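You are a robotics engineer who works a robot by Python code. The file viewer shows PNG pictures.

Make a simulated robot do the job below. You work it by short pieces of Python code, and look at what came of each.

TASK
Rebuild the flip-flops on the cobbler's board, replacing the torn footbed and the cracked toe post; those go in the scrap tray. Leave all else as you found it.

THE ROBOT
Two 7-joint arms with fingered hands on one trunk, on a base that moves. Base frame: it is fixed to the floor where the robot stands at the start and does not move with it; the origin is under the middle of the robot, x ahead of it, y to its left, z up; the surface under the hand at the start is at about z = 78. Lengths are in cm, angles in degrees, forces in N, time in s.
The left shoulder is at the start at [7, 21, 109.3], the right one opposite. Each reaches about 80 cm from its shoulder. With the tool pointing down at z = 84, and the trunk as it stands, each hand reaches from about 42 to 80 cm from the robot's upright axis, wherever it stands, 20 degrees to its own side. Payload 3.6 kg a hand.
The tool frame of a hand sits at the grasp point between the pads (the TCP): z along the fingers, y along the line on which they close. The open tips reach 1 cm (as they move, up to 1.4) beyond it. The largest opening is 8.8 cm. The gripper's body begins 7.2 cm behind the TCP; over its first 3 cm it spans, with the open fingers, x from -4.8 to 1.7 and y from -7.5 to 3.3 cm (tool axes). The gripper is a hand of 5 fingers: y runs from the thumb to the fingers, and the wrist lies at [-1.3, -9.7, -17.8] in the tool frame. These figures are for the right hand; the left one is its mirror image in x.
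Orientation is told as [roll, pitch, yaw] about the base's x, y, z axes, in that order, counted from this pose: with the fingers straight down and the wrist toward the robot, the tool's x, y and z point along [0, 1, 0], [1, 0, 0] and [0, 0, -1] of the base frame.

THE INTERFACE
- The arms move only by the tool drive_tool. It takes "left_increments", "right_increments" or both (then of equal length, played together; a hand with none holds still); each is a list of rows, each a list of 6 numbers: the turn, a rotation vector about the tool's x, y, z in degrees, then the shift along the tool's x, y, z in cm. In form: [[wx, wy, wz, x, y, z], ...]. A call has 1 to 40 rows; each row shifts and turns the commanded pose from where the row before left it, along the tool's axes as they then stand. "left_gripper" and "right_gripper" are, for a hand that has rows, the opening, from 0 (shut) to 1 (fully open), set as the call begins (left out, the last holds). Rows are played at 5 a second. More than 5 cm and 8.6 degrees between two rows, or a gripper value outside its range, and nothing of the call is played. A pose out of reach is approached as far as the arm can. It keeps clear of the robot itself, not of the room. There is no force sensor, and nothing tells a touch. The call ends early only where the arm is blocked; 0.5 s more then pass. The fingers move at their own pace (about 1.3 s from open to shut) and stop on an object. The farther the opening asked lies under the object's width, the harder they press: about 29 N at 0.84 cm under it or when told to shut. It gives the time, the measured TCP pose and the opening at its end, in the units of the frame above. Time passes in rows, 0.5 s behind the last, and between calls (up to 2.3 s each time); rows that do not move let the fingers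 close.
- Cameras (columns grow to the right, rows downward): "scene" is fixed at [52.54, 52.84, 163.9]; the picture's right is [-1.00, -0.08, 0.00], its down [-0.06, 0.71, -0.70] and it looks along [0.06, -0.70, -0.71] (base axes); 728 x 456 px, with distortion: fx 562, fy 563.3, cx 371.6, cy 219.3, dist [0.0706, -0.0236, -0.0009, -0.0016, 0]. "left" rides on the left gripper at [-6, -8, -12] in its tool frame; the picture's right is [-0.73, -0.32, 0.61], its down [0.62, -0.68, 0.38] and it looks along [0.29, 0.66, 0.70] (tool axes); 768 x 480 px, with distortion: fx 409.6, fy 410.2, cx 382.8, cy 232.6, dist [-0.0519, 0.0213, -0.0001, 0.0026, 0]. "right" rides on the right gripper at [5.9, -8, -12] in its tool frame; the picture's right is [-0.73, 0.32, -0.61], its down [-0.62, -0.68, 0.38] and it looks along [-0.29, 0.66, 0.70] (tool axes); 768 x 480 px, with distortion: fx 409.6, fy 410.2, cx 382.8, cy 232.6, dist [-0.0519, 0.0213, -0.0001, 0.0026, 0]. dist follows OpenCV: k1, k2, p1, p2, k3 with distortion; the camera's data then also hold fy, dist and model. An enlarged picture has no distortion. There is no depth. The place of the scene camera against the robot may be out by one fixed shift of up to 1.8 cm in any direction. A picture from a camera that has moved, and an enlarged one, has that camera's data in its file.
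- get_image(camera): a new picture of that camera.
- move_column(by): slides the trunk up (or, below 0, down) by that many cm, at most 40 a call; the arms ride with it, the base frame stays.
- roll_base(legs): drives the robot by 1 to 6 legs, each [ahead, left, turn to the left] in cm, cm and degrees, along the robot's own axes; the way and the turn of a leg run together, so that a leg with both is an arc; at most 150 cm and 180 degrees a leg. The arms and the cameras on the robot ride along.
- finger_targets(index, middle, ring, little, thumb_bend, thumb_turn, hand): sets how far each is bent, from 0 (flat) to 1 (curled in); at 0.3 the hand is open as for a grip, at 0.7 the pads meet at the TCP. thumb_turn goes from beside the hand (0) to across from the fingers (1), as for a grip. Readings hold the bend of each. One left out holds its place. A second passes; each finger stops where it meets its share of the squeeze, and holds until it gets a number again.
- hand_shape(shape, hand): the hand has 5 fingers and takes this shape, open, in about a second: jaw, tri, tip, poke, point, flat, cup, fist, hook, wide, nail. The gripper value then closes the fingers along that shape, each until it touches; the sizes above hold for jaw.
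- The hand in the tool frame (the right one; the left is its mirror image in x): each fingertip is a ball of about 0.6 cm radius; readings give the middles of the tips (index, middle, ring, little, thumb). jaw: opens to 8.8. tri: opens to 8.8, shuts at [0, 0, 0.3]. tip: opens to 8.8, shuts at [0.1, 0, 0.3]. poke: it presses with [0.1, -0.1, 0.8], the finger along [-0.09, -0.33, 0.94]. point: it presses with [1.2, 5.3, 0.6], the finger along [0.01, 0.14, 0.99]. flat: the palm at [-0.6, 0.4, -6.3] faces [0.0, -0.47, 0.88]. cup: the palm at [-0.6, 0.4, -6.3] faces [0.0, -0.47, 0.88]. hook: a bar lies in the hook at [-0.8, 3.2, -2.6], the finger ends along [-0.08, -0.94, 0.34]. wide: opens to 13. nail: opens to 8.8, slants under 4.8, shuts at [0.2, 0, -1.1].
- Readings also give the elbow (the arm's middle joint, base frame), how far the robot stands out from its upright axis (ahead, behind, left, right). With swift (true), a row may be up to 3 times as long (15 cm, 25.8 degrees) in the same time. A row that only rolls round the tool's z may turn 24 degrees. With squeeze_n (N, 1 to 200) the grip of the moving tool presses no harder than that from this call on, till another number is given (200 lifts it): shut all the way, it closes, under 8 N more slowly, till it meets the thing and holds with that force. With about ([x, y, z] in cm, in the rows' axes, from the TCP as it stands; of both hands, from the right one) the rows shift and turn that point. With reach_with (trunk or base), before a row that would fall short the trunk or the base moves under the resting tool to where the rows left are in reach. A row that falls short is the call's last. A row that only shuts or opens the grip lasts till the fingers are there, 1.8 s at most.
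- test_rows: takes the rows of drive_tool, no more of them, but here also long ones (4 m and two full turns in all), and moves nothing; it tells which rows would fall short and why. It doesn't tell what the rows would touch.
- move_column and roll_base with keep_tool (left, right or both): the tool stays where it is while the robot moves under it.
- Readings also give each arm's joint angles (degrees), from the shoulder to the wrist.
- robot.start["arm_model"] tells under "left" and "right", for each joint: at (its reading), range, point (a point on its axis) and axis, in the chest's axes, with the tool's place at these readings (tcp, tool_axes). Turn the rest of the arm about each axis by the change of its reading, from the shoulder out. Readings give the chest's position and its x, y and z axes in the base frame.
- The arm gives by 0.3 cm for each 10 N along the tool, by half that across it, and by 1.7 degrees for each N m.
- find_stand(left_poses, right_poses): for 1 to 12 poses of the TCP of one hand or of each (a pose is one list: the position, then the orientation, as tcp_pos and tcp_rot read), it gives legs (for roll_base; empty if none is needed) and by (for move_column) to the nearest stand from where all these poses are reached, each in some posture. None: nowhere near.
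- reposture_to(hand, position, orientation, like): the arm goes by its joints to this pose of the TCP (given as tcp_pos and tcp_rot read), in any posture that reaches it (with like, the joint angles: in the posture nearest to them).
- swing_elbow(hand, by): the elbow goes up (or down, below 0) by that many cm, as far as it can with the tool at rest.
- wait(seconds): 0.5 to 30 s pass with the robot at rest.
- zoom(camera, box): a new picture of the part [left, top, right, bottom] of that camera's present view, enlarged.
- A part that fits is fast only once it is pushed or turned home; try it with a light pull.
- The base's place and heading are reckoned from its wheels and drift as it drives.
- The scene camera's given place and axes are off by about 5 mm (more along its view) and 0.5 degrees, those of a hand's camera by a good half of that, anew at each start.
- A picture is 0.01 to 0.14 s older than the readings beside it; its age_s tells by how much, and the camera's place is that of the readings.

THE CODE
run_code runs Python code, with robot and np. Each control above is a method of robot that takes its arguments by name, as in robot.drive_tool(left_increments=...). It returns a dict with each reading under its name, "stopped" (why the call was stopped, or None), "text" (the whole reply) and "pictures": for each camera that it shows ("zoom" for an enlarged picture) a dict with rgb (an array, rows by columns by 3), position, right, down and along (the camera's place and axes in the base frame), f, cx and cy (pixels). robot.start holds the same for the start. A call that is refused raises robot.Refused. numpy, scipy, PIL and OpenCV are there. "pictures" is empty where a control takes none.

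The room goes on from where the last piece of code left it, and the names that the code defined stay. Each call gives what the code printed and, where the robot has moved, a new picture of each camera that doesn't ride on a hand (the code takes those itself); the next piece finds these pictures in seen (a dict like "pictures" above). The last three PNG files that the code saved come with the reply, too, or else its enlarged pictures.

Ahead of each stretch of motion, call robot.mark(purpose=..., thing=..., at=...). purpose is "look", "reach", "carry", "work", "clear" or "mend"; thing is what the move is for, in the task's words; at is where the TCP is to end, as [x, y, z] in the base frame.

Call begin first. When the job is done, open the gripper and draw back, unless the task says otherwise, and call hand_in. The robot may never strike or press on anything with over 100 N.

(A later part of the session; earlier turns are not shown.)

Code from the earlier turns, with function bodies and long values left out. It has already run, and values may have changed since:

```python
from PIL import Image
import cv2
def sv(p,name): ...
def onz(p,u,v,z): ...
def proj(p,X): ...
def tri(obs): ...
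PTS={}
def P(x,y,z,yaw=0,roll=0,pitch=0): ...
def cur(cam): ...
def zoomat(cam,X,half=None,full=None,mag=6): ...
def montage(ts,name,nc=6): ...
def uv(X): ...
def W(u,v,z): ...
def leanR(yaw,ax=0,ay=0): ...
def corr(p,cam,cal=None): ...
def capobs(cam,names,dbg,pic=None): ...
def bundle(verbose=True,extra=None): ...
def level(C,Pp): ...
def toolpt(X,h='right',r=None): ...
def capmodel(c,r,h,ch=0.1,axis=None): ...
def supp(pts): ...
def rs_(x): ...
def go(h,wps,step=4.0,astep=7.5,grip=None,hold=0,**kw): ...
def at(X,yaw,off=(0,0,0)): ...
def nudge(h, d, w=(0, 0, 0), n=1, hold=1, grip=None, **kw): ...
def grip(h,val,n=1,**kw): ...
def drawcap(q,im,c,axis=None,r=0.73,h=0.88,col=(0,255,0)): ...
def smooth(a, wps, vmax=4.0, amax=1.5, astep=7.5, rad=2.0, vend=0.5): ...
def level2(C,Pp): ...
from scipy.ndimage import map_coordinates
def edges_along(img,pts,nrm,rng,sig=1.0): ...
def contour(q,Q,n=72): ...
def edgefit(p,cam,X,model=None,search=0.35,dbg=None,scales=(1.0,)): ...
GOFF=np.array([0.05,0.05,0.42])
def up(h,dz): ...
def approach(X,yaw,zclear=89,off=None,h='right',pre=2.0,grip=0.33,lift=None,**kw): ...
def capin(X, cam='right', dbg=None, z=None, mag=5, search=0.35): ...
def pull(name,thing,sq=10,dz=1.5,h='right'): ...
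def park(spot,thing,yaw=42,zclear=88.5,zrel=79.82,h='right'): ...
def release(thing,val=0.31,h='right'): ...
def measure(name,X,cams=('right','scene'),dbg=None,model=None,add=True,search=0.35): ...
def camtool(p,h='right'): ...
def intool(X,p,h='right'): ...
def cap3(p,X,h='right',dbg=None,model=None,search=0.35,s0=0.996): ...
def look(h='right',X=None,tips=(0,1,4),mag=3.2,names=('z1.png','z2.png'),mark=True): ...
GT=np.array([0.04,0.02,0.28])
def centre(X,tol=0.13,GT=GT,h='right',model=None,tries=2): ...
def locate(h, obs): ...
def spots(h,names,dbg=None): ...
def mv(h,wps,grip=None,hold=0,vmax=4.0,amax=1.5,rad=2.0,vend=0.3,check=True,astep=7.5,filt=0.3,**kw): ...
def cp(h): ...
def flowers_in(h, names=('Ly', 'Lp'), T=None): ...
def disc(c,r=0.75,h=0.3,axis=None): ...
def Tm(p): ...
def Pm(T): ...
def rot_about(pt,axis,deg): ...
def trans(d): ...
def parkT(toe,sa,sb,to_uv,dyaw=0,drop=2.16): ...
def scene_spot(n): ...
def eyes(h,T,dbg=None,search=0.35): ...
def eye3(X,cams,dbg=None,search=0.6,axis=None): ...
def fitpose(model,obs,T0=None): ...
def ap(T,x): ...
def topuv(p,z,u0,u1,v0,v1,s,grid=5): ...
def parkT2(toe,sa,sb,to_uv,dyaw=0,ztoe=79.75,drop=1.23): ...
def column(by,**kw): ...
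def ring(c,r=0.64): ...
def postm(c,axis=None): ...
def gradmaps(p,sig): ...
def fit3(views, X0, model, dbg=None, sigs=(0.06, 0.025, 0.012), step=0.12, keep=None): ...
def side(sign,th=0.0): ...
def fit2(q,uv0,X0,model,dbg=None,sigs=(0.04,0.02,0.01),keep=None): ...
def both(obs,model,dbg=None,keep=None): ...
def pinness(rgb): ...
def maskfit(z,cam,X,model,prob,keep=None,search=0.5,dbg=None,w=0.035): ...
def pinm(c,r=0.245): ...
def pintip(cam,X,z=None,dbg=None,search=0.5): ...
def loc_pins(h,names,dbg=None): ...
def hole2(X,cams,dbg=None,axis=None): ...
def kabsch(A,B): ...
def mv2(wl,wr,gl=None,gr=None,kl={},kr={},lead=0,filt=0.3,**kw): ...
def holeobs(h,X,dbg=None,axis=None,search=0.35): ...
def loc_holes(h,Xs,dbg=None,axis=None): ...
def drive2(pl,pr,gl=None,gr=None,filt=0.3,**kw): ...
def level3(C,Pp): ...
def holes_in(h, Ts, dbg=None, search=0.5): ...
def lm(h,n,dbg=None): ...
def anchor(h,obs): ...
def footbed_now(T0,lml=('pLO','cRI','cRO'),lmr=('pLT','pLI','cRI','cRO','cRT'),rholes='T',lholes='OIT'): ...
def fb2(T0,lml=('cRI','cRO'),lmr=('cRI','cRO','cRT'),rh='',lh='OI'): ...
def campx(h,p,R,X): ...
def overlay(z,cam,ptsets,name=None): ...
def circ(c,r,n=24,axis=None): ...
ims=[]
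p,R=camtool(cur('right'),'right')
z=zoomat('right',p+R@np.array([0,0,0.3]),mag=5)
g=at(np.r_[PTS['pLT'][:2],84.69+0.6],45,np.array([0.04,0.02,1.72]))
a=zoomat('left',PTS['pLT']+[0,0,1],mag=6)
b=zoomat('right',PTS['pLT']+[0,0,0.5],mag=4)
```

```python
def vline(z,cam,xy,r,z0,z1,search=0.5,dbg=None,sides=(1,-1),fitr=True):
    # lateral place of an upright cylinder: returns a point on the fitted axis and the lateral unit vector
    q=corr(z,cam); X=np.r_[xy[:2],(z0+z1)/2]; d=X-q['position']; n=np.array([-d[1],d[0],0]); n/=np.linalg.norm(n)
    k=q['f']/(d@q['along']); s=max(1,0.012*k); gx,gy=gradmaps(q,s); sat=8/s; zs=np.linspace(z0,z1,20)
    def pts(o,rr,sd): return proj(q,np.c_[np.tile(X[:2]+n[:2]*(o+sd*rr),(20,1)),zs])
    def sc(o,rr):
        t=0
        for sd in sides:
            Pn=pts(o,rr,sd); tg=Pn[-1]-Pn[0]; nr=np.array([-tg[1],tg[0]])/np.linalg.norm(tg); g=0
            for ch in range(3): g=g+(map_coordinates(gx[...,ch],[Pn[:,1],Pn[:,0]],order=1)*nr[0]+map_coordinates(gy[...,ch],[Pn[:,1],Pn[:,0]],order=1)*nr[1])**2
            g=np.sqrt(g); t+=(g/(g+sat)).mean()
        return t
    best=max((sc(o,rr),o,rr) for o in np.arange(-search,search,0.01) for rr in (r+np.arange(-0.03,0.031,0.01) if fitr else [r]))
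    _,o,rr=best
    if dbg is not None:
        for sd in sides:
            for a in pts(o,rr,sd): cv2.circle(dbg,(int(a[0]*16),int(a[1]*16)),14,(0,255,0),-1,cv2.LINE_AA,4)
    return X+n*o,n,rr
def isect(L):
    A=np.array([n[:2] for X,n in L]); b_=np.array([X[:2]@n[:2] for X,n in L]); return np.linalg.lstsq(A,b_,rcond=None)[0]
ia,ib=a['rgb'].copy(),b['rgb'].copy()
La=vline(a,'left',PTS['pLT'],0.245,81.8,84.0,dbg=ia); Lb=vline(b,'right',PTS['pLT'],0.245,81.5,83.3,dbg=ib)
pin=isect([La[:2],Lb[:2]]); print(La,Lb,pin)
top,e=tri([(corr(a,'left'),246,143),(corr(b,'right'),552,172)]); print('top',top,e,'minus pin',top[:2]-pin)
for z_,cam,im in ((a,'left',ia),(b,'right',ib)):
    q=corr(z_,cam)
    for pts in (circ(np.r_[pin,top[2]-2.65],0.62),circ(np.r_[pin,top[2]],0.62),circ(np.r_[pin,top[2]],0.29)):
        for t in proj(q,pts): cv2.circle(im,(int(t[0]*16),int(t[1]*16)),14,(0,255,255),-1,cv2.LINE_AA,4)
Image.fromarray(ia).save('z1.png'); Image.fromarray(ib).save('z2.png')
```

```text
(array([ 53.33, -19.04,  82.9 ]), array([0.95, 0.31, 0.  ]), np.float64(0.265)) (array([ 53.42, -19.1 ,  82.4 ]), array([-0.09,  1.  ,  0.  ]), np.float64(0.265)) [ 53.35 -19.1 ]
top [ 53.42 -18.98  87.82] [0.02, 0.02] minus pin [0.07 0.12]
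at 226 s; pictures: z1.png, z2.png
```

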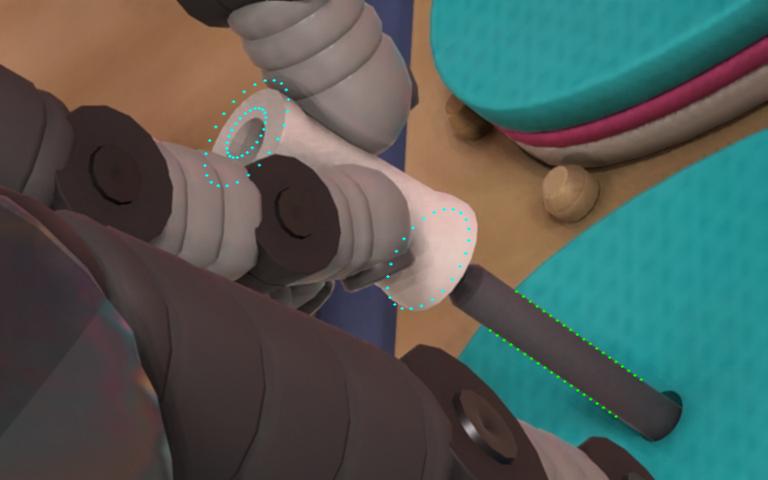

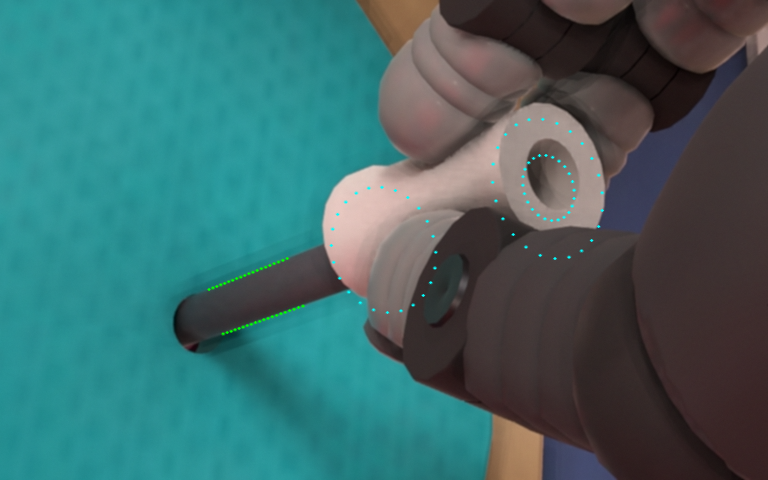

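```python
nudge('right',[0.01,-0.15,-0.2],[-1,-3,0],n=2,hold=0)
def postcheck(P0,h2='left',zt=None):
    a=zoomat(h2,P0+[0,0,1],mag=6); b=zoomat('right',P0+[0,0,0.5],mag=4); ia,ib=a['rgb'].copy(),b['rgb'].copy()
    La=vline(a,h2,P0,0.255,81.8,84.0,dbg=ia); Lb=vline(b,'right',P0,0.255,81.5,83.2,dbg=ib); pin=isect([La[:2],Lb[:2]])
    zt=zt or cp('right')[0][2]+0.85
    for z_,cam,im in ((a,h2,ia),(b,'right',ib)):
        q=corr(z_,cam)
        for pts in (circ(np.r_[pin,zt-2.68],0.62),circ(np.r_[pin,zt],0.62),circ(np.r_[pin,zt],0.29)):
            for t in proj(q,pts): cv2.circle(im,(int(t[0]*16),int(t[1]*16)),14,(0,255,255),-1,cv2.LINE_AA,4)
    Image.fromarray(ia).save('z1.png'); Image.fromarray(ib).save('z2.png'); print(pin,La[1],Lb[1]); return a,b,pin
a,b,pin=postcheck(PTS['pLT'])
```

```text
right t 228.7 [53.28, -19.22, 86.8] [-2.7, -1.2, 44.9] w 0.45 q [93.1, 37.9, -108.4, 97.6, 71.8, -37.7, 24.5] chest [-3.39, -11.54, 112.52]
   err [-0.11 -0.04  0.01] [-0.    0.29 -0.1 ]
[ 53.3  -18.96] [0.95 0.31 0.  ] [-0.08  1.    0.  ]
at 229 s; pictures: scene, z1.png, z2.png
```

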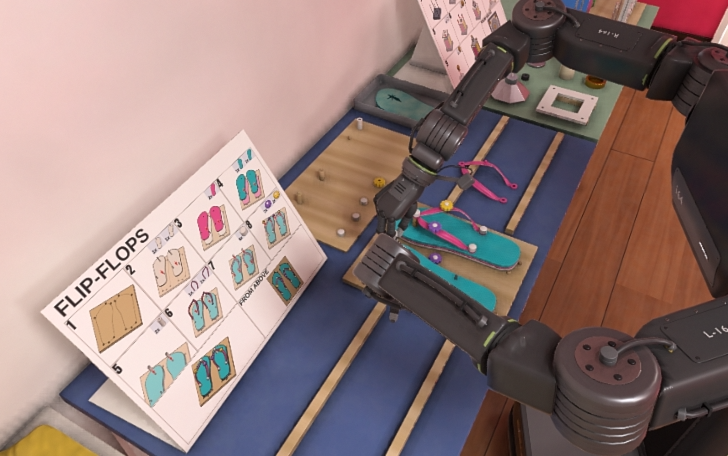

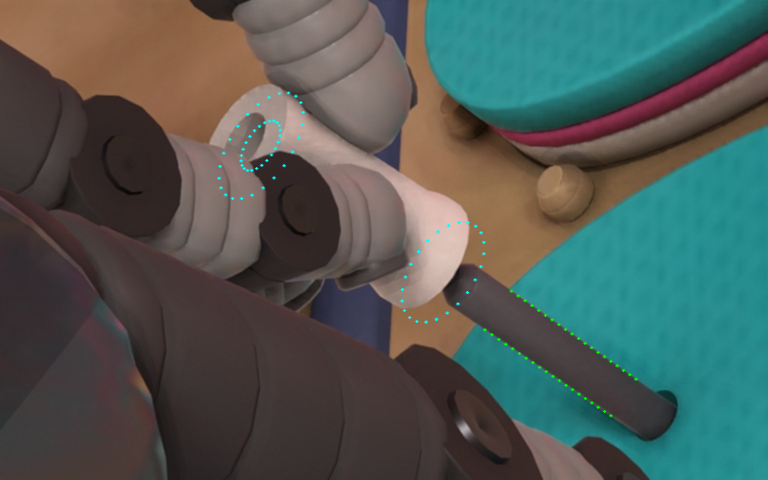

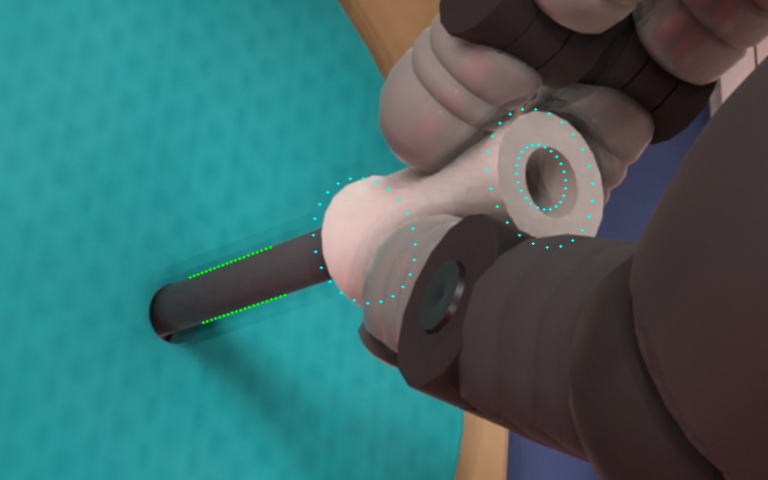

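```python
nudge('right',[0.07,0.02,-0.25],n=1,hold=0); nudge('right',[0,0,-1.0],n=3,hold=0)
a,b,pin=postcheck(PTS['pLT'])
```

```text
right t 231.7 [53.17, -19.13, 86.68] [-2.7, -1.2, 44.9] w 0.54 q [92.8, 37.7, -108.4, 97.3, 71.6, -37.5, 24.5] chest [-3.39, -11.55, 112.52]
   err [-0.29  0.03  0.14] [-0.    0.29 -0.1 ]
right t 233.0 [53.4, -19.01, 85.66] [-2.6, -1.2, 44.9] w 0.34 q [91.6, 37.4, -108.6, 96.5, 70.7, -36.7, 24.6] chest [-3.43, -11.54, 112.52]
   err [-0.06  0.15  0.12] [ 0.07  0.36 -0.1 ]
[ 53.36 -19.16] [0.95 0.31 0.  ] [-0.09  1.    0.  ]
at 233 s; pictures: scene, z1.png, z2.png
```

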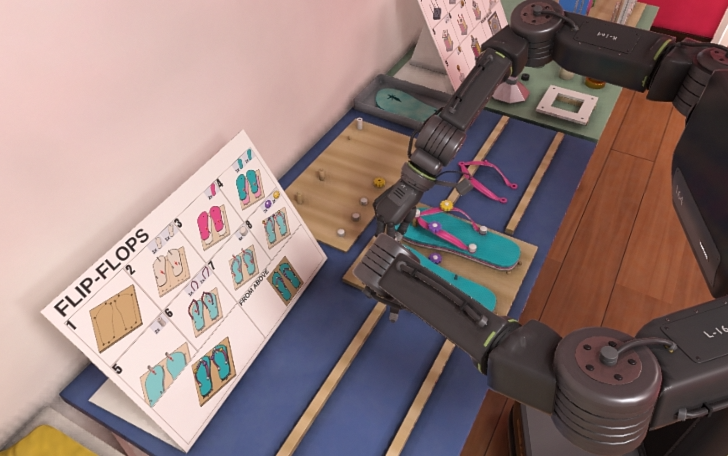

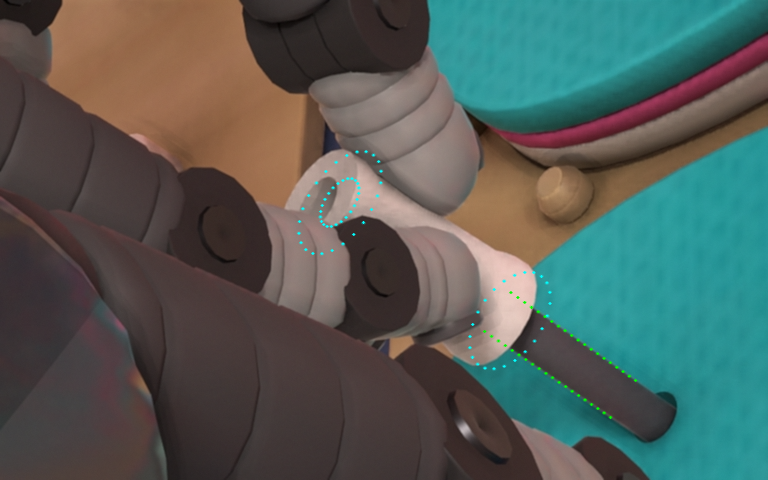

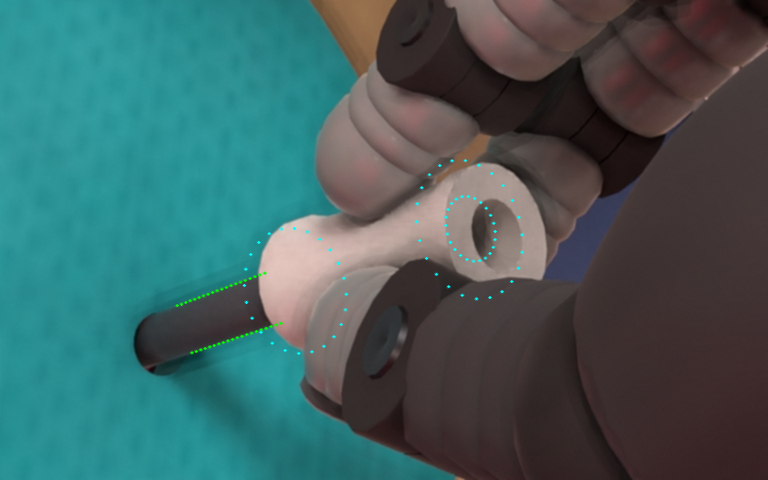

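```python
p,R=cp('right'); mv('right',[(p+[0,0,-3.0],R)],vmax=0.8,amax=0.4,vend=0.15,filt=0)
a,b,pin=postcheck(PTS['pLT']-[0,0,2],zt=83.65)
```

```text
right t 236.7 [53.36, -19.17, 82.71] [-2.9, -1.6, 45.1] w 0.4 q [87.9, 36.6, -108.9, 94.6, 66.6, -34.2, 25.9] chest [-3.49, -11.41, 112.44]
   err [-0.1  -0.01  0.17] [ 0.14 -0.13  0.1 ]
[ 53.08 -18.94] [0.95 0.31 0.  ] [-0.09  1.    0.  ]
at 237 s; pictures: scene, z1.png, z2.png
```

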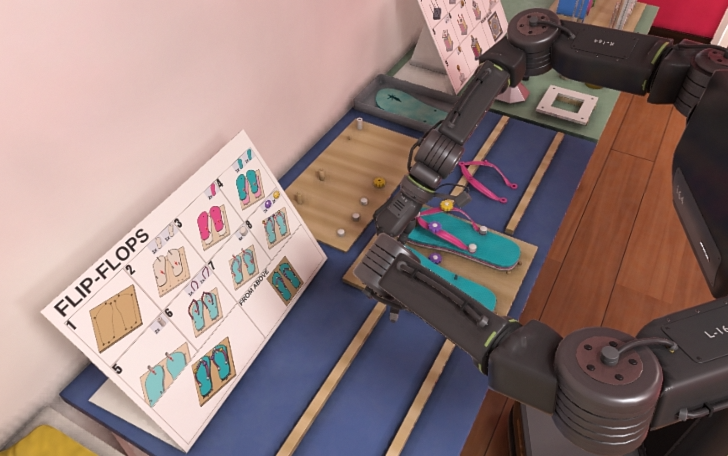

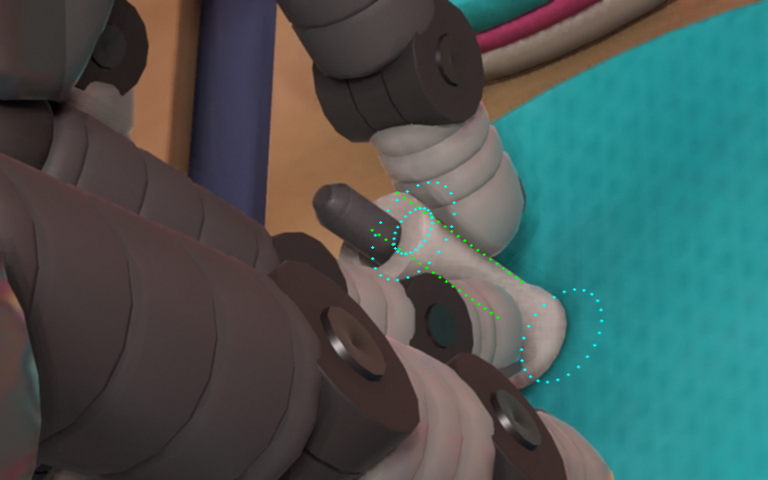

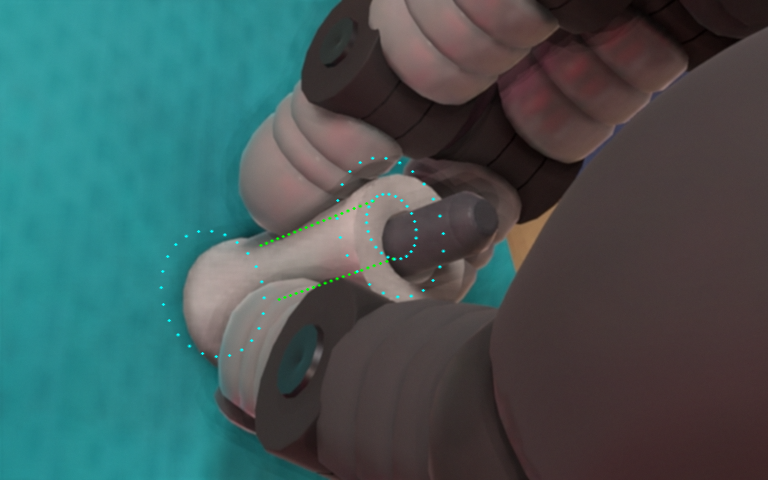

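```python
print(GOFF,GT)
release('toe post',0.33)
g=at(PTS['cRT'],64,GOFF)
robot.mark(purpose='reach',thing='cap',at=list(g[0]))
p,R=cp('right')
mv('right',[(p+[0,0,4.3],R),(np.r_[(p[:2]+g[0][:2])/2,88.6],P(0,0,0,56)[1]),(g[0]+[0,0,3.0],g[1]),(g[0]+[0,0,0.1],g[1])],rad=1.5,amax=1.2,vend=0.15)
zz=zoomat('right',PTS['cRT'],mag=4); d=[]; print(cap3(zz,PTS['cRT'],'right',dbg=d)); sv(zz,'z1.png'); sv(cur('left'),'z2.png'); sv(zoomat('left',PTS['cRT'],mag=6),'z3.png')
```

```text
[0.05 0.05 0.42] [0.04 0.02 0.28]
right t 238.4 [53.47, -19.23, 82.7] [-3.0, -1.6, 45.0] w 2.73 q [87.7, 36.6, -108.9, 94.5, 66.4, -34.2, 25.9] chest [-3.33, -11.51, 112.57]
   err [ 0.01 -0.07  0.16] [ 0.07 -0.2  -0.01]
   tips [[0.65, 2.04, 0.37], [-0.84, 1.95, 0.3], [-2.2, -0.56, -4.63], [-3.14, -0.73, -5.11], [-0.04, -2.06, 0.23]]
right t 240.6 [49.49, -28.11, 84.87] [0.0, -0.3, 63.9] w 2.73 q [87.6, 52.4, -104.4, 96.8, 104.2, -39.6, -29.2] chest [-3.34, -11.55, 112.58]
   err [ 0.01 -0.21 -0.04] [ 0.27 -0.13 -0.1 ]
   cam err [ 0.17 -0.02 -0.17]
(array([ 49.55, -27.82,  84.3 ]), array([0.12, 0.06, 0.44]), (np.float64(392.44203465312984), np.float64(239.7310904526686), np.float64(0.9878673173282738), np.float64(0.8033150237786167)))
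at 241 s; pictures: scene, z1.png, z2.png, z3.png
```

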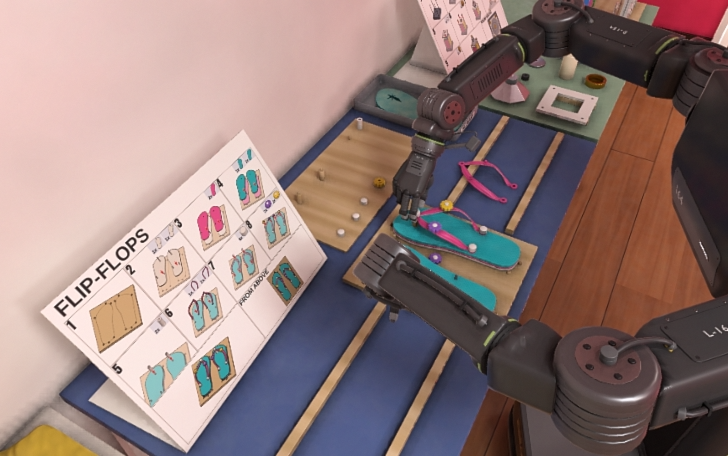

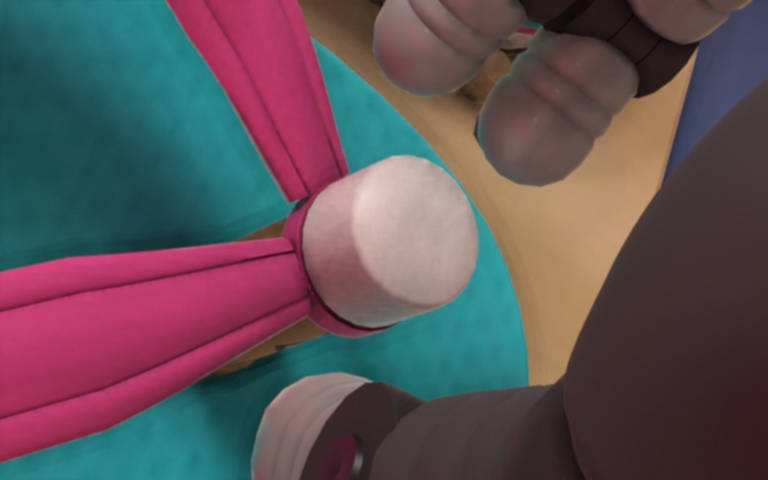

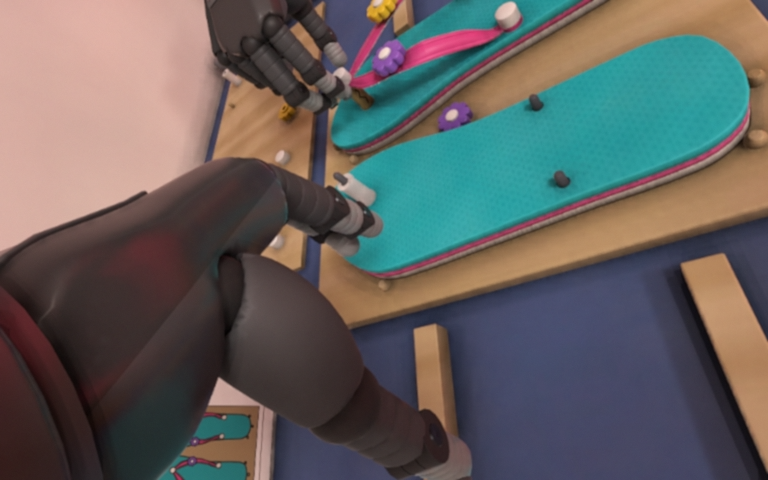

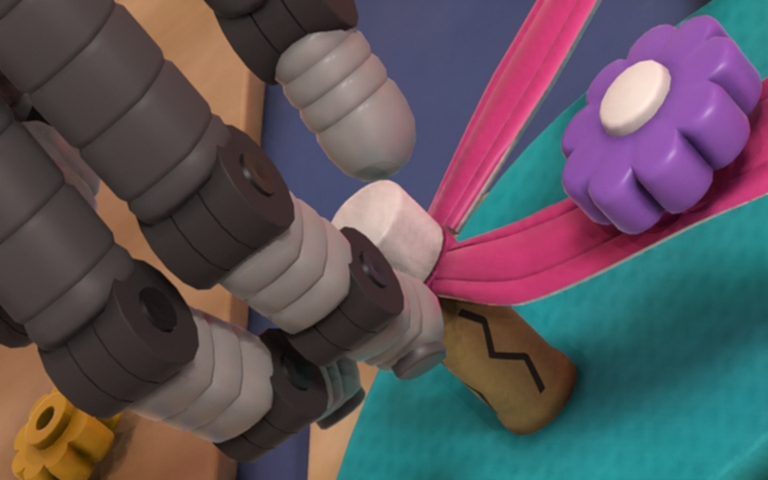

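```python
nudge('right',cp('right')[1]@np.array([0.07,0.03,0.16]),n=1,hold=0)
pull('RT','cap',sq=13,dz=1.5)
p,R=cp('right'); zz=zoomat('right',p,mag=4); sv(zz,'z1.png'); sv(zoomat('left',PTS['cRT'],mag=6),'z3.png'); print(cap3(zz,p+R@GT,'right'))
```

```text
right t 243.9 [49.4, -27.88, 84.78] [0.0, -0.2, 63.9] w 2.73 q [87.6, 52.4, -104.5, 97.1, 103.8, -39.3, -28.6] chest [-3.35, -11.55, 112.58]
   err [-0.05 -0.    0.06] [ 0.13 -0.03 -0.1 ]
right t 245.7 [49.59, -28.0, 84.72] [-0.1, -0.2, 63.9] w 0.61 q [87.6, 52.4, -104.5, 97.0, 103.8, -39.2, -28.7] chest [-3.22, -11.62, 112.56]
   err [ 0.14 -0.12  0.  ] [ 0.08 -0.12 -0.1 ]
   tips [[0.7, 0.88, 0.4], [-0.69, 0.67, 0.41], [-2.13, -0.55, -5.09], [-3.01, -0.69, -5.6], [-0.07, -1.05, 0.23]]
right t 247.1 [49.32, -27.84, 86.23] [-0.2, -0.3, 64.0] w 0.5 q [88.9, 53.1, -103.7, 98.1, 103.9, -40.9, -27.8] chest [-3.33, -11.4, 112.48]
   err [-0.13  0.04  0.01] [ 0.13 -0.26  0.  ]
   tips [[0.87, 0.96, 0.39], [-0.65, 0.62, 0.28], [-2.14, -0.41, -5.59], [-3.08, -0.4, -5.9], [0.13, -0.95, 0.25]]
(array([ 49.27, -27.71,  85.78]), array([0.19, 0.1 , 0.32]), (np.float64(340.3567494322984), np.float64(229.1183306159108), np.float64(0.9904571693131785), np.float64(0.5466479439577854)))
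at 247 s; pictures: scene, z1.png, z3.png
```

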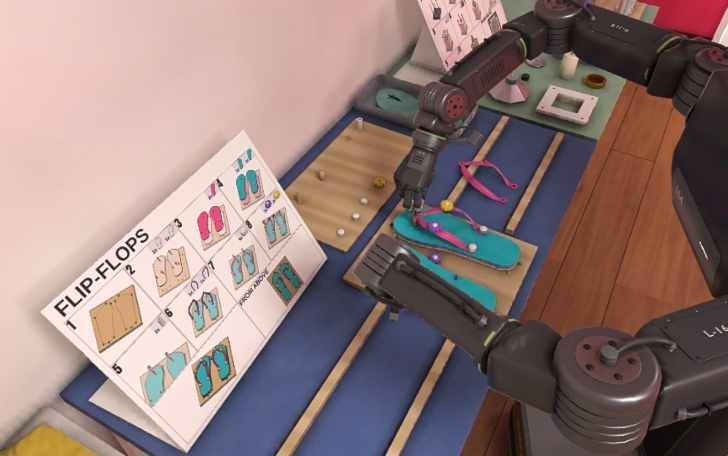

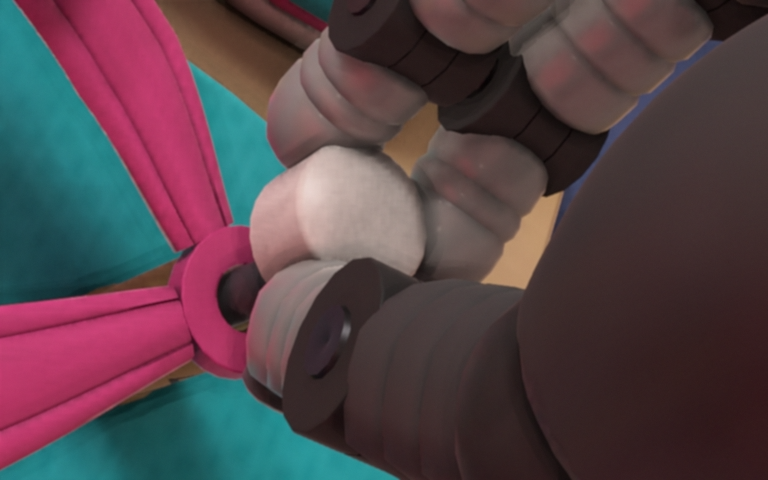

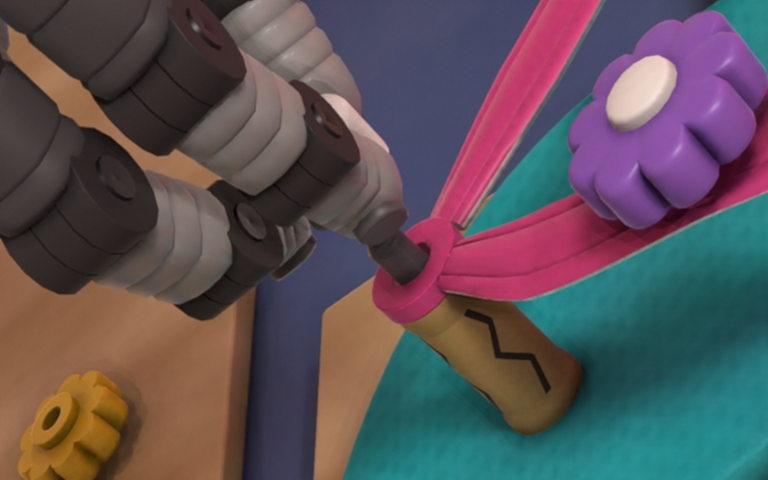

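```python
SP=dict(cD=W(74.6,-1.5,79.25),cE=W(74.8,-6.3,79.25),cF=W(75.0,-11.0,79.25))
park(SP['cD'],'cap',yaw=45,zrel=79.85)
p,R=cp('right'); zz=zoomat('right',p,mag=4); sv(zz,'z1.png'); print(cap3(zz,p+R@GT,'right')); sv(zoomat('scene',p,mag=6),'z2.png')
```

```text
right t 250.3 [67.45, -32.39, 79.71] [-0.2, 0.0, 45.3] w 0.51 q [75.6, 11.4, -87.4, 8.5, 121.6, -54.3, -63.0] chest [-3.29, -11.45, 112.35]
   err [ 0.19 -0.02 -0.14] [-0.14 -0.14  0.3 ]
   cam err [ 0.12  0.07 -0.17]
   tips [[0.88, 0.93, 0.38], [-0.83, 0.6, 0.31], [-2.14, -0.41, -5.59], [-3.08, -0.4, -5.9], [-0.05, -0.88, 0.19]]
(array([ 67.21, -32.1 ,  79.57]), array([0.26, 0.02, 0.1 ]), (np.float64(357.2799802801864), np.float64(218.0846188356503), np.float64(0.9981165749106792), np.float64(0.5201050845897099)))
at 251 s; pictures: scene, z1.png, z2.png
```

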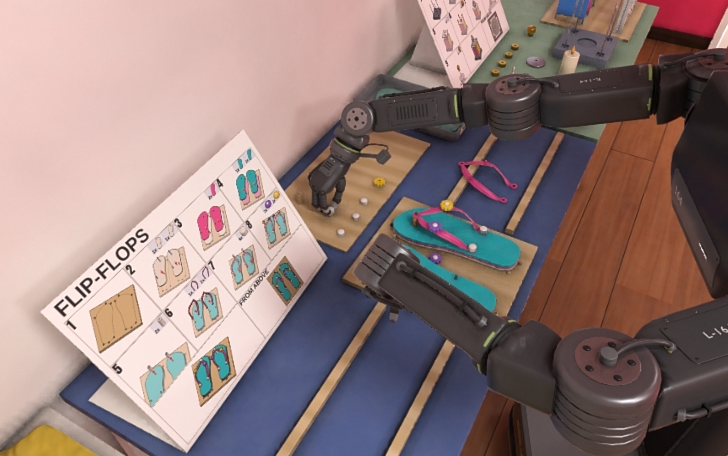

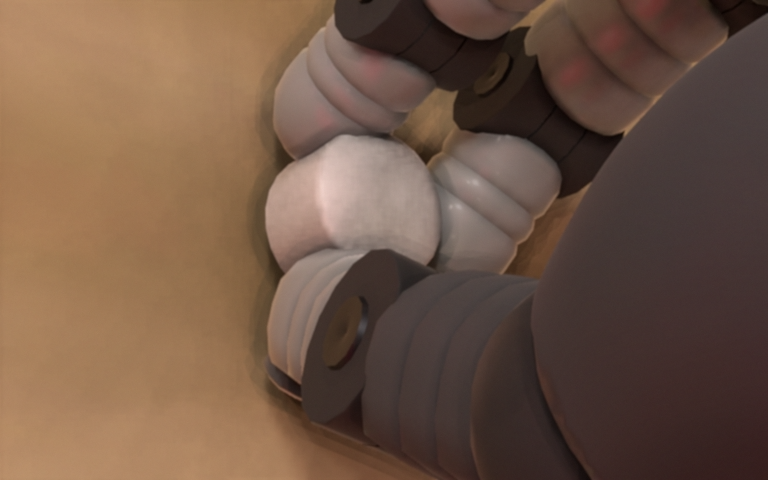

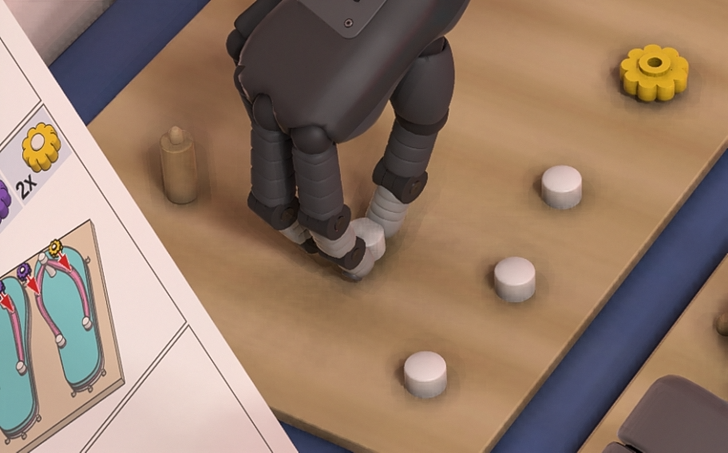

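```python
s=corr(cur('scene'),'scene')
for px in [(299,203),(322,179)]: print(uv(onz(s,px[0],px[1],78.78)))
release('cap',0.33)
robot.mark(purpose='reach',thing='cap',at=list(at(PTS['cRI'],62,GOFF)[0]))
approach(PTS['cRI'],62,zclear=88.6,off=np.array([0.05,0.05,0.45]),lift=85)
zz=zoomat('right',PTS['cRI'],mag=4); print(cap3(zz,PTS['cRI'],'right')); sv(zz,'z1.png'); sv(zoomat('left',PTS['cRI'],mag=6),'z3.png'); sv(zoomat('scene',SP['cD'],mag=5),'z2.png')
```

```text
[82.1  -0.3  78.78]
[82.06 -9.36 78.78]
right t 254.5 [67.46, -32.41, 79.72] [-0.2, 0.0, 45.3] w 2.96 q [75.7, 11.4, -87.4, 8.5, 121.6, -54.3, -63.0] chest [-3.29, -11.46, 112.35]
   err [ 0.15 -0.05 -0.08] [-0.09 -0.12  0.22]
   tips [[0.75, 2.14, 0.44], [-0.74, 2.03, 0.26], [-2.01, -0.56, -4.69], [-2.99, -0.76, -5.17], [0.03, -2.1, 0.18]]
right t 257.8 [37.91, -22.16, 82.27] [0.0, 0.2, 62.1] w 2.96 q [90.0, 54.8, -114.8, 123.9, 64.7, -33.6, 16.8] chest [-3.37, -11.57, 112.37]
   err [-0.4  -0.08  0.09] [-0.18  0.09  0.1 ]
   cam err [-0.33  0.05  0.08]
(array([ 38.21, -21.94,  81.76]), array([-0.17,  0.18,  0.5 ]), (np.float64(384.3937727526993), np.float64(231.34301231287176), np.float64(0.9979128305051235), np.float64(0.8004177140798974)))
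at 258 s; pictures: scene, z1.png, z3.png, z2.png
```

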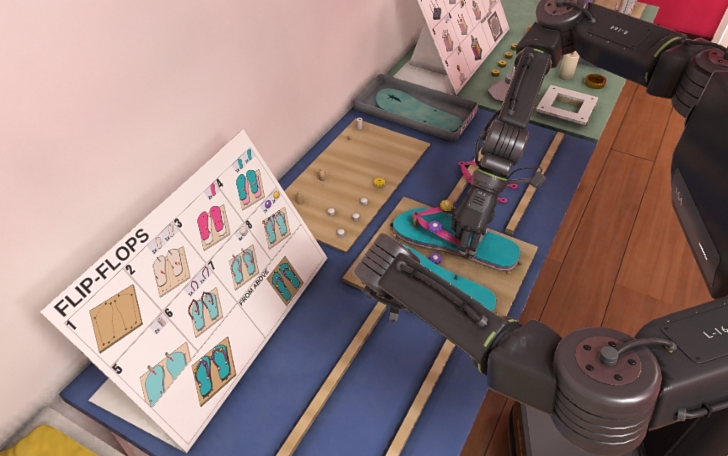

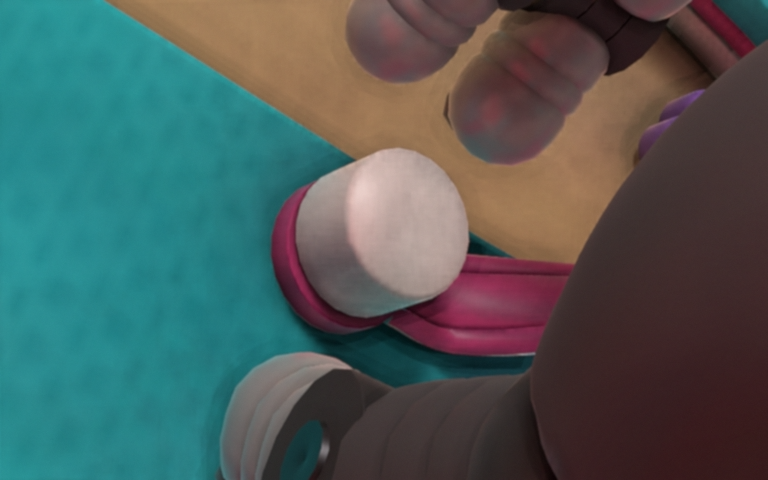

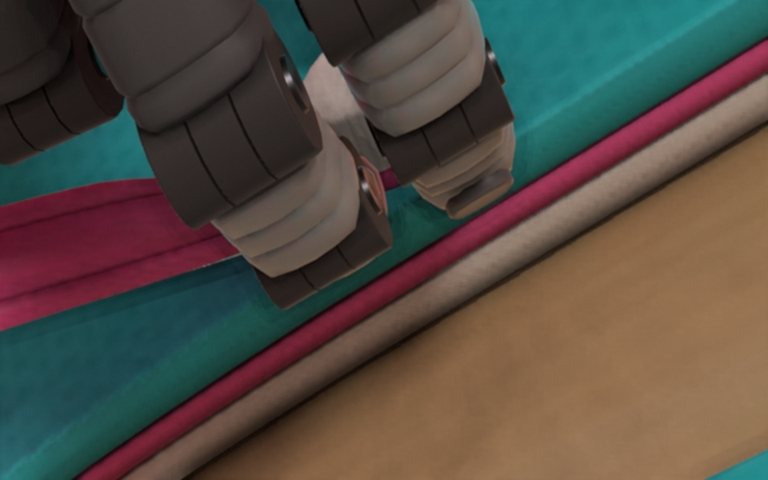

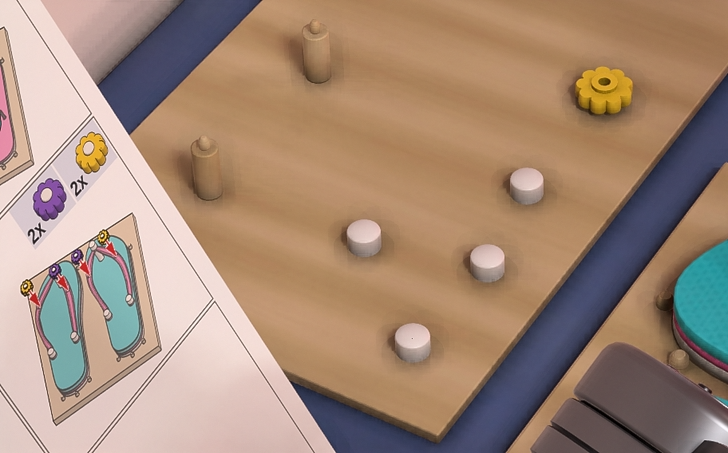

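```python
nudge('right',cp('right')[1]@np.array([-0.22,0.16,0.19]),n=1,hold=0)
zz=zoomat('right',PTS['cRI'],mag=4); T=cap3(zz,PTS['cRI'],'right')[1]; print(T)
if np.abs(T-GT).max()<0.16:
    pull('RI','cap',sq=13,dz=1.5)
    p,R=cp('right'); zz=zoomat('right',p,mag=4); print(cap3(zz,p+R@GT,'right'))
sv(zz,'z1.png'); sv(zoomat('left',PTS['cRI'],mag=6),'z3.png')
```

```text
right t 261.0 [38.37, -22.16, 82.21] [0.0, 0.2, 62.1] w 2.96 q [89.9, 54.5, -114.8, 123.1, 65.3, -33.3, 16.1] chest [-3.35, -11.56, 112.37]
   err [-0.1  -0.12  0.2 ] [-0.11  0.07  0.08]
[0.14 0.06 0.34]
right t 262.7 [38.39, -22.12, 82.23] [0.0, 0.2, 62.1] w 0.61 q [89.9, 54.4, -114.8, 123.1, 65.2, -33.3, 16.2] chest [-3.35, -11.55, 112.37]
   err [-0.08 -0.08  0.22] [-0.11  0.07  0.08]
   tips [[0.82, 0.92, 0.48], [-0.67, 0.81, 0.31], [-2.05, -0.51, -4.92], [-2.99, -0.66, -5.4], [-0.12, -1.15, 0.24]]
right t 264.2 [38.53, -22.04, 83.72] [0.0, 0.2, 62.1] w 0.62 q [91.8, 54.9, -114.1, 124.1, 68.0, -34.7, 15.2] chest [-3.36, -11.57, 112.37]
   err [0.06 0.   0.21] [-0.11  0.07  0.08]
   tips [[0.82, 0.92, 0.48], [-0.79, 0.67, 0.2], [-2.04, -0.53, -5.5], [-3.11, -0.55, -5.95], [-0.05, -1.03, 0.22]]
(array([ 38.46, -21.84,  83.23]), array([0.15, 0.12, 0.4 ]), (np.float64(367.1741992003504), np.float64(227.21612919186168), np.float64(0.9901779034631368), np.float64(0.5627114395514073)))
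at 265 s; pictures: scene, z1.png, z3.png
```

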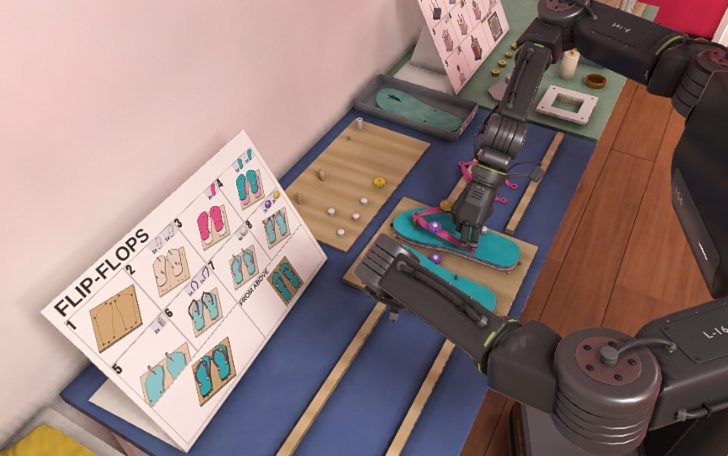

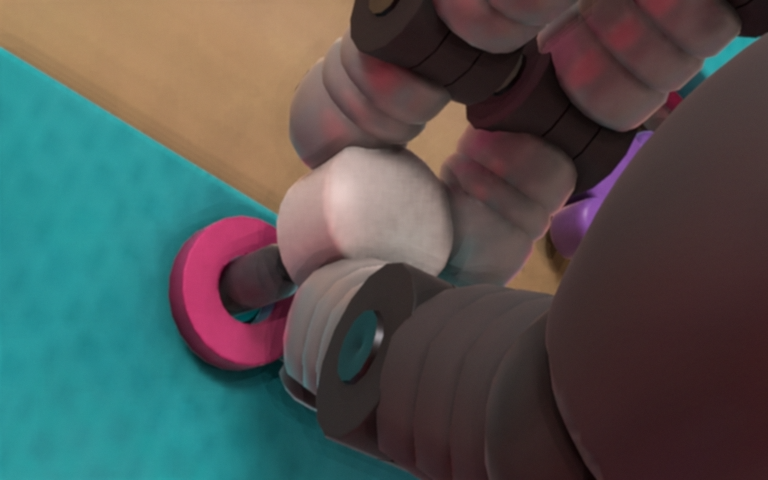

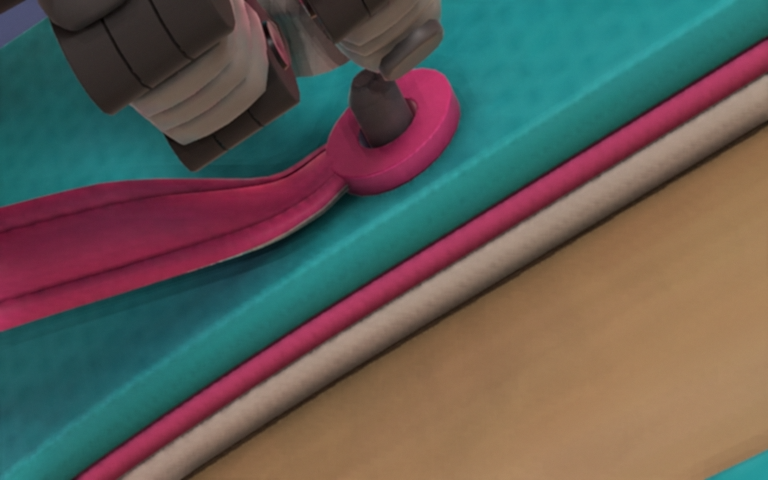

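```python
park(SP['cE'],'cap',yaw=45,zrel=79.86)
release('cap',0.33)
robot.mark(purpose='reach',thing='cap',at=list(at(PTS['cRO'],56,GOFF)[0]))
approach(PTS['cRO']+[0.15,0,0],56,zclear=88.6,off=np.array([0.05,0.05,0.36]),lift=85)
zz=zoomat('right',PTS['cRO'],mag=4); print(cap3(zz,PTS['cRO'],'right')); sv(zz,'z1.png'); sv(zoomat('scene',SP['cD'],mag=5),'z2.png')
```

```text
right t 268.7 [65.25, -36.65, 79.9] [-0.1, -0.1, 45.0] w 0.14 q [75.7, 29.2, -91.4, 35.7, 119.4, -48.0, -53.2] chest [-3.35, -11.6, 112.68]
   err [-0.2   0.17  0.04] [-0.   -0.14 -0.  ]
   cam err [-0.1   0.18  0.14]
   tips [[0.98, 0.9, 0.5], [-0.78, 0.37, 0.12], [-2.09, -0.35, -5.51], [-3.11, -0.55, -5.95], [-0.46, -0.57, 0.13]]
right t 270.6 [65.24, -36.66, 79.9] [-0.1, 0.0, 44.9] w 3.08 q [75.7, 29.2, -91.4, 35.7, 119.4, -48.0, -53.2] chest [-3.34, -11.59, 112.68]
   err [-0.17  0.11  0.01] [-0.04 -0.04 -0.1 ]
   tips [[0.72, 2.14, 0.31], [-0.73, 2.06, 0.26], [-2.07, -0.64, -4.74], [-3.04, -0.73, -5.17], [-0.05, -2.12, 0.23]]
right t 274.6 [36.08, -27.32, 82.19] [-0.1, -0.1, 55.6] w 2.99 q [89.8, 66.6, -116.6, 129.7, 59.8, -33.7, 18.7] chest [-3.38, -11.59, 112.29]
   err [-0.02 -0.25  0.11] [ 0.03 -0.14 -0.4 ]
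   cam err [-0.03 -0.15  0.14]
(array([ 35.99, -26.97,  81.85]), array([0.22, 0.16, 0.38]), (np.float64(400.73095649611366), np.float64(230.6971205657083), np.float64(0.9986327306732522), np.float64(0.8382024163663974)))
at 275 s; pictures: scene, z1.png, z2.png
```

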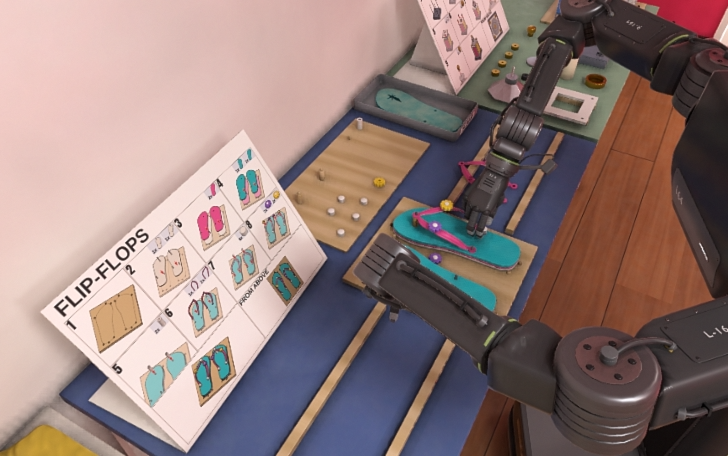

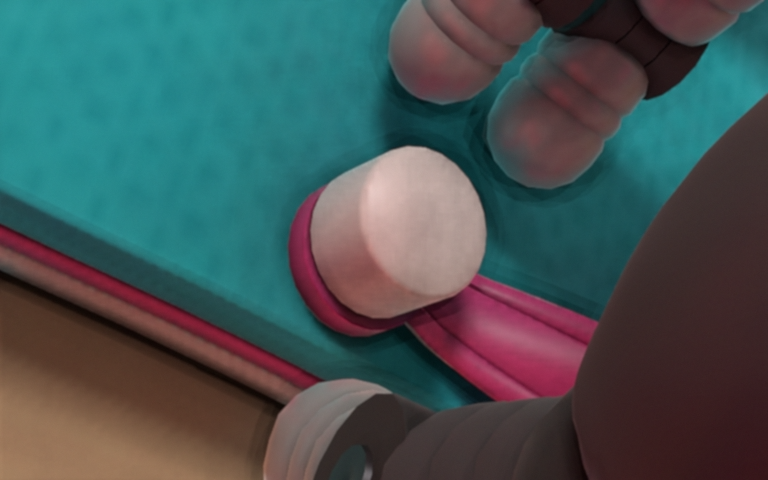

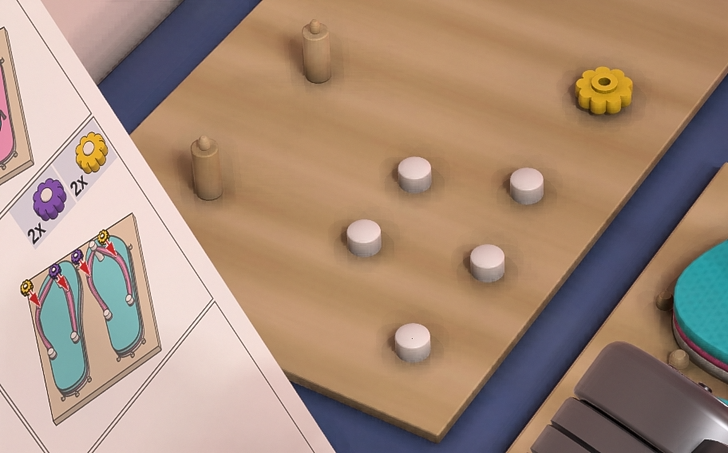

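```python
nudge('right',cp('right')[1]@np.array([0.2,0.12,0.08]),n=1,hold=0)
zz=zoomat('right',PTS['cRO'],mag=4); T=cap3(zz,PTS['cRO'],'right')[1]; print(T)
if np.abs(T-GT).max()<0.17:
    pull('RO','cap',sq=13,dz=1.5)
    p,R=cp('right'); zz=zoomat('right',p,mag=4); print(cap3(zz,p+R@GT,'right'))
sv(zz,'z1.png')
```

```text
right t 277.6 [35.96, -27.11, 81.99] [0.0, -0.1, 55.7] w 2.99 q [89.2, 66.3, -116.4, 129.9, 58.8, -33.8, 19.7] chest [-3.38, -11.58, 112.29]
   err [-0.03 -0.19 -0.05] [ 0.08 -0.01 -0.18]
[-0.01  0.04  0.22]
right t 279.3 [35.98, -27.15, 81.98] [-0.1, 0.0, 55.6] w 0.59 q [89.2, 66.3, -116.4, 129.9, 58.7, -33.8, 19.7] chest [-3.37, -11.61, 112.29]
   err [-0.01 -0.23 -0.06] [-0.06 -0.04 -0.28]
   tips [[0.71, 0.98, 0.28], [-0.68, 0.86, 0.27], [-2.09, -0.6, -4.7], [-2.93, -0.67, -5.41], [0.05, -1.01, 0.25]]
right t 280.6 [35.79, -26.98, 83.68] [-0.1, -0.1, 55.7] w 0.62 q [91.3, 67.0, -115.5, 131.3, 61.7, -35.6, 18.7] chest [-3.39, -11.58, 112.3]
   err [-0.2  -0.06  0.14] [ 0.02 -0.09 -0.18]
   tips [[0.87, 0.89, 0.34], [-0.81, 0.81, 0.28], [-2.04, -0.44, -5.3], [-3.05, -0.52, -5.92], [0.08, -0.91, 0.11]]
(array([ 36.1 , -26.87,  83.31]), array([-0.14,  0.18,  0.3 ]), (np.float64(382.093242954941), np.float64(241.19305262797292), np.float64(0.9926689935817749), np.float64(0.47707883896245534)))
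at 281 s; pictures: scene, z1.png
```

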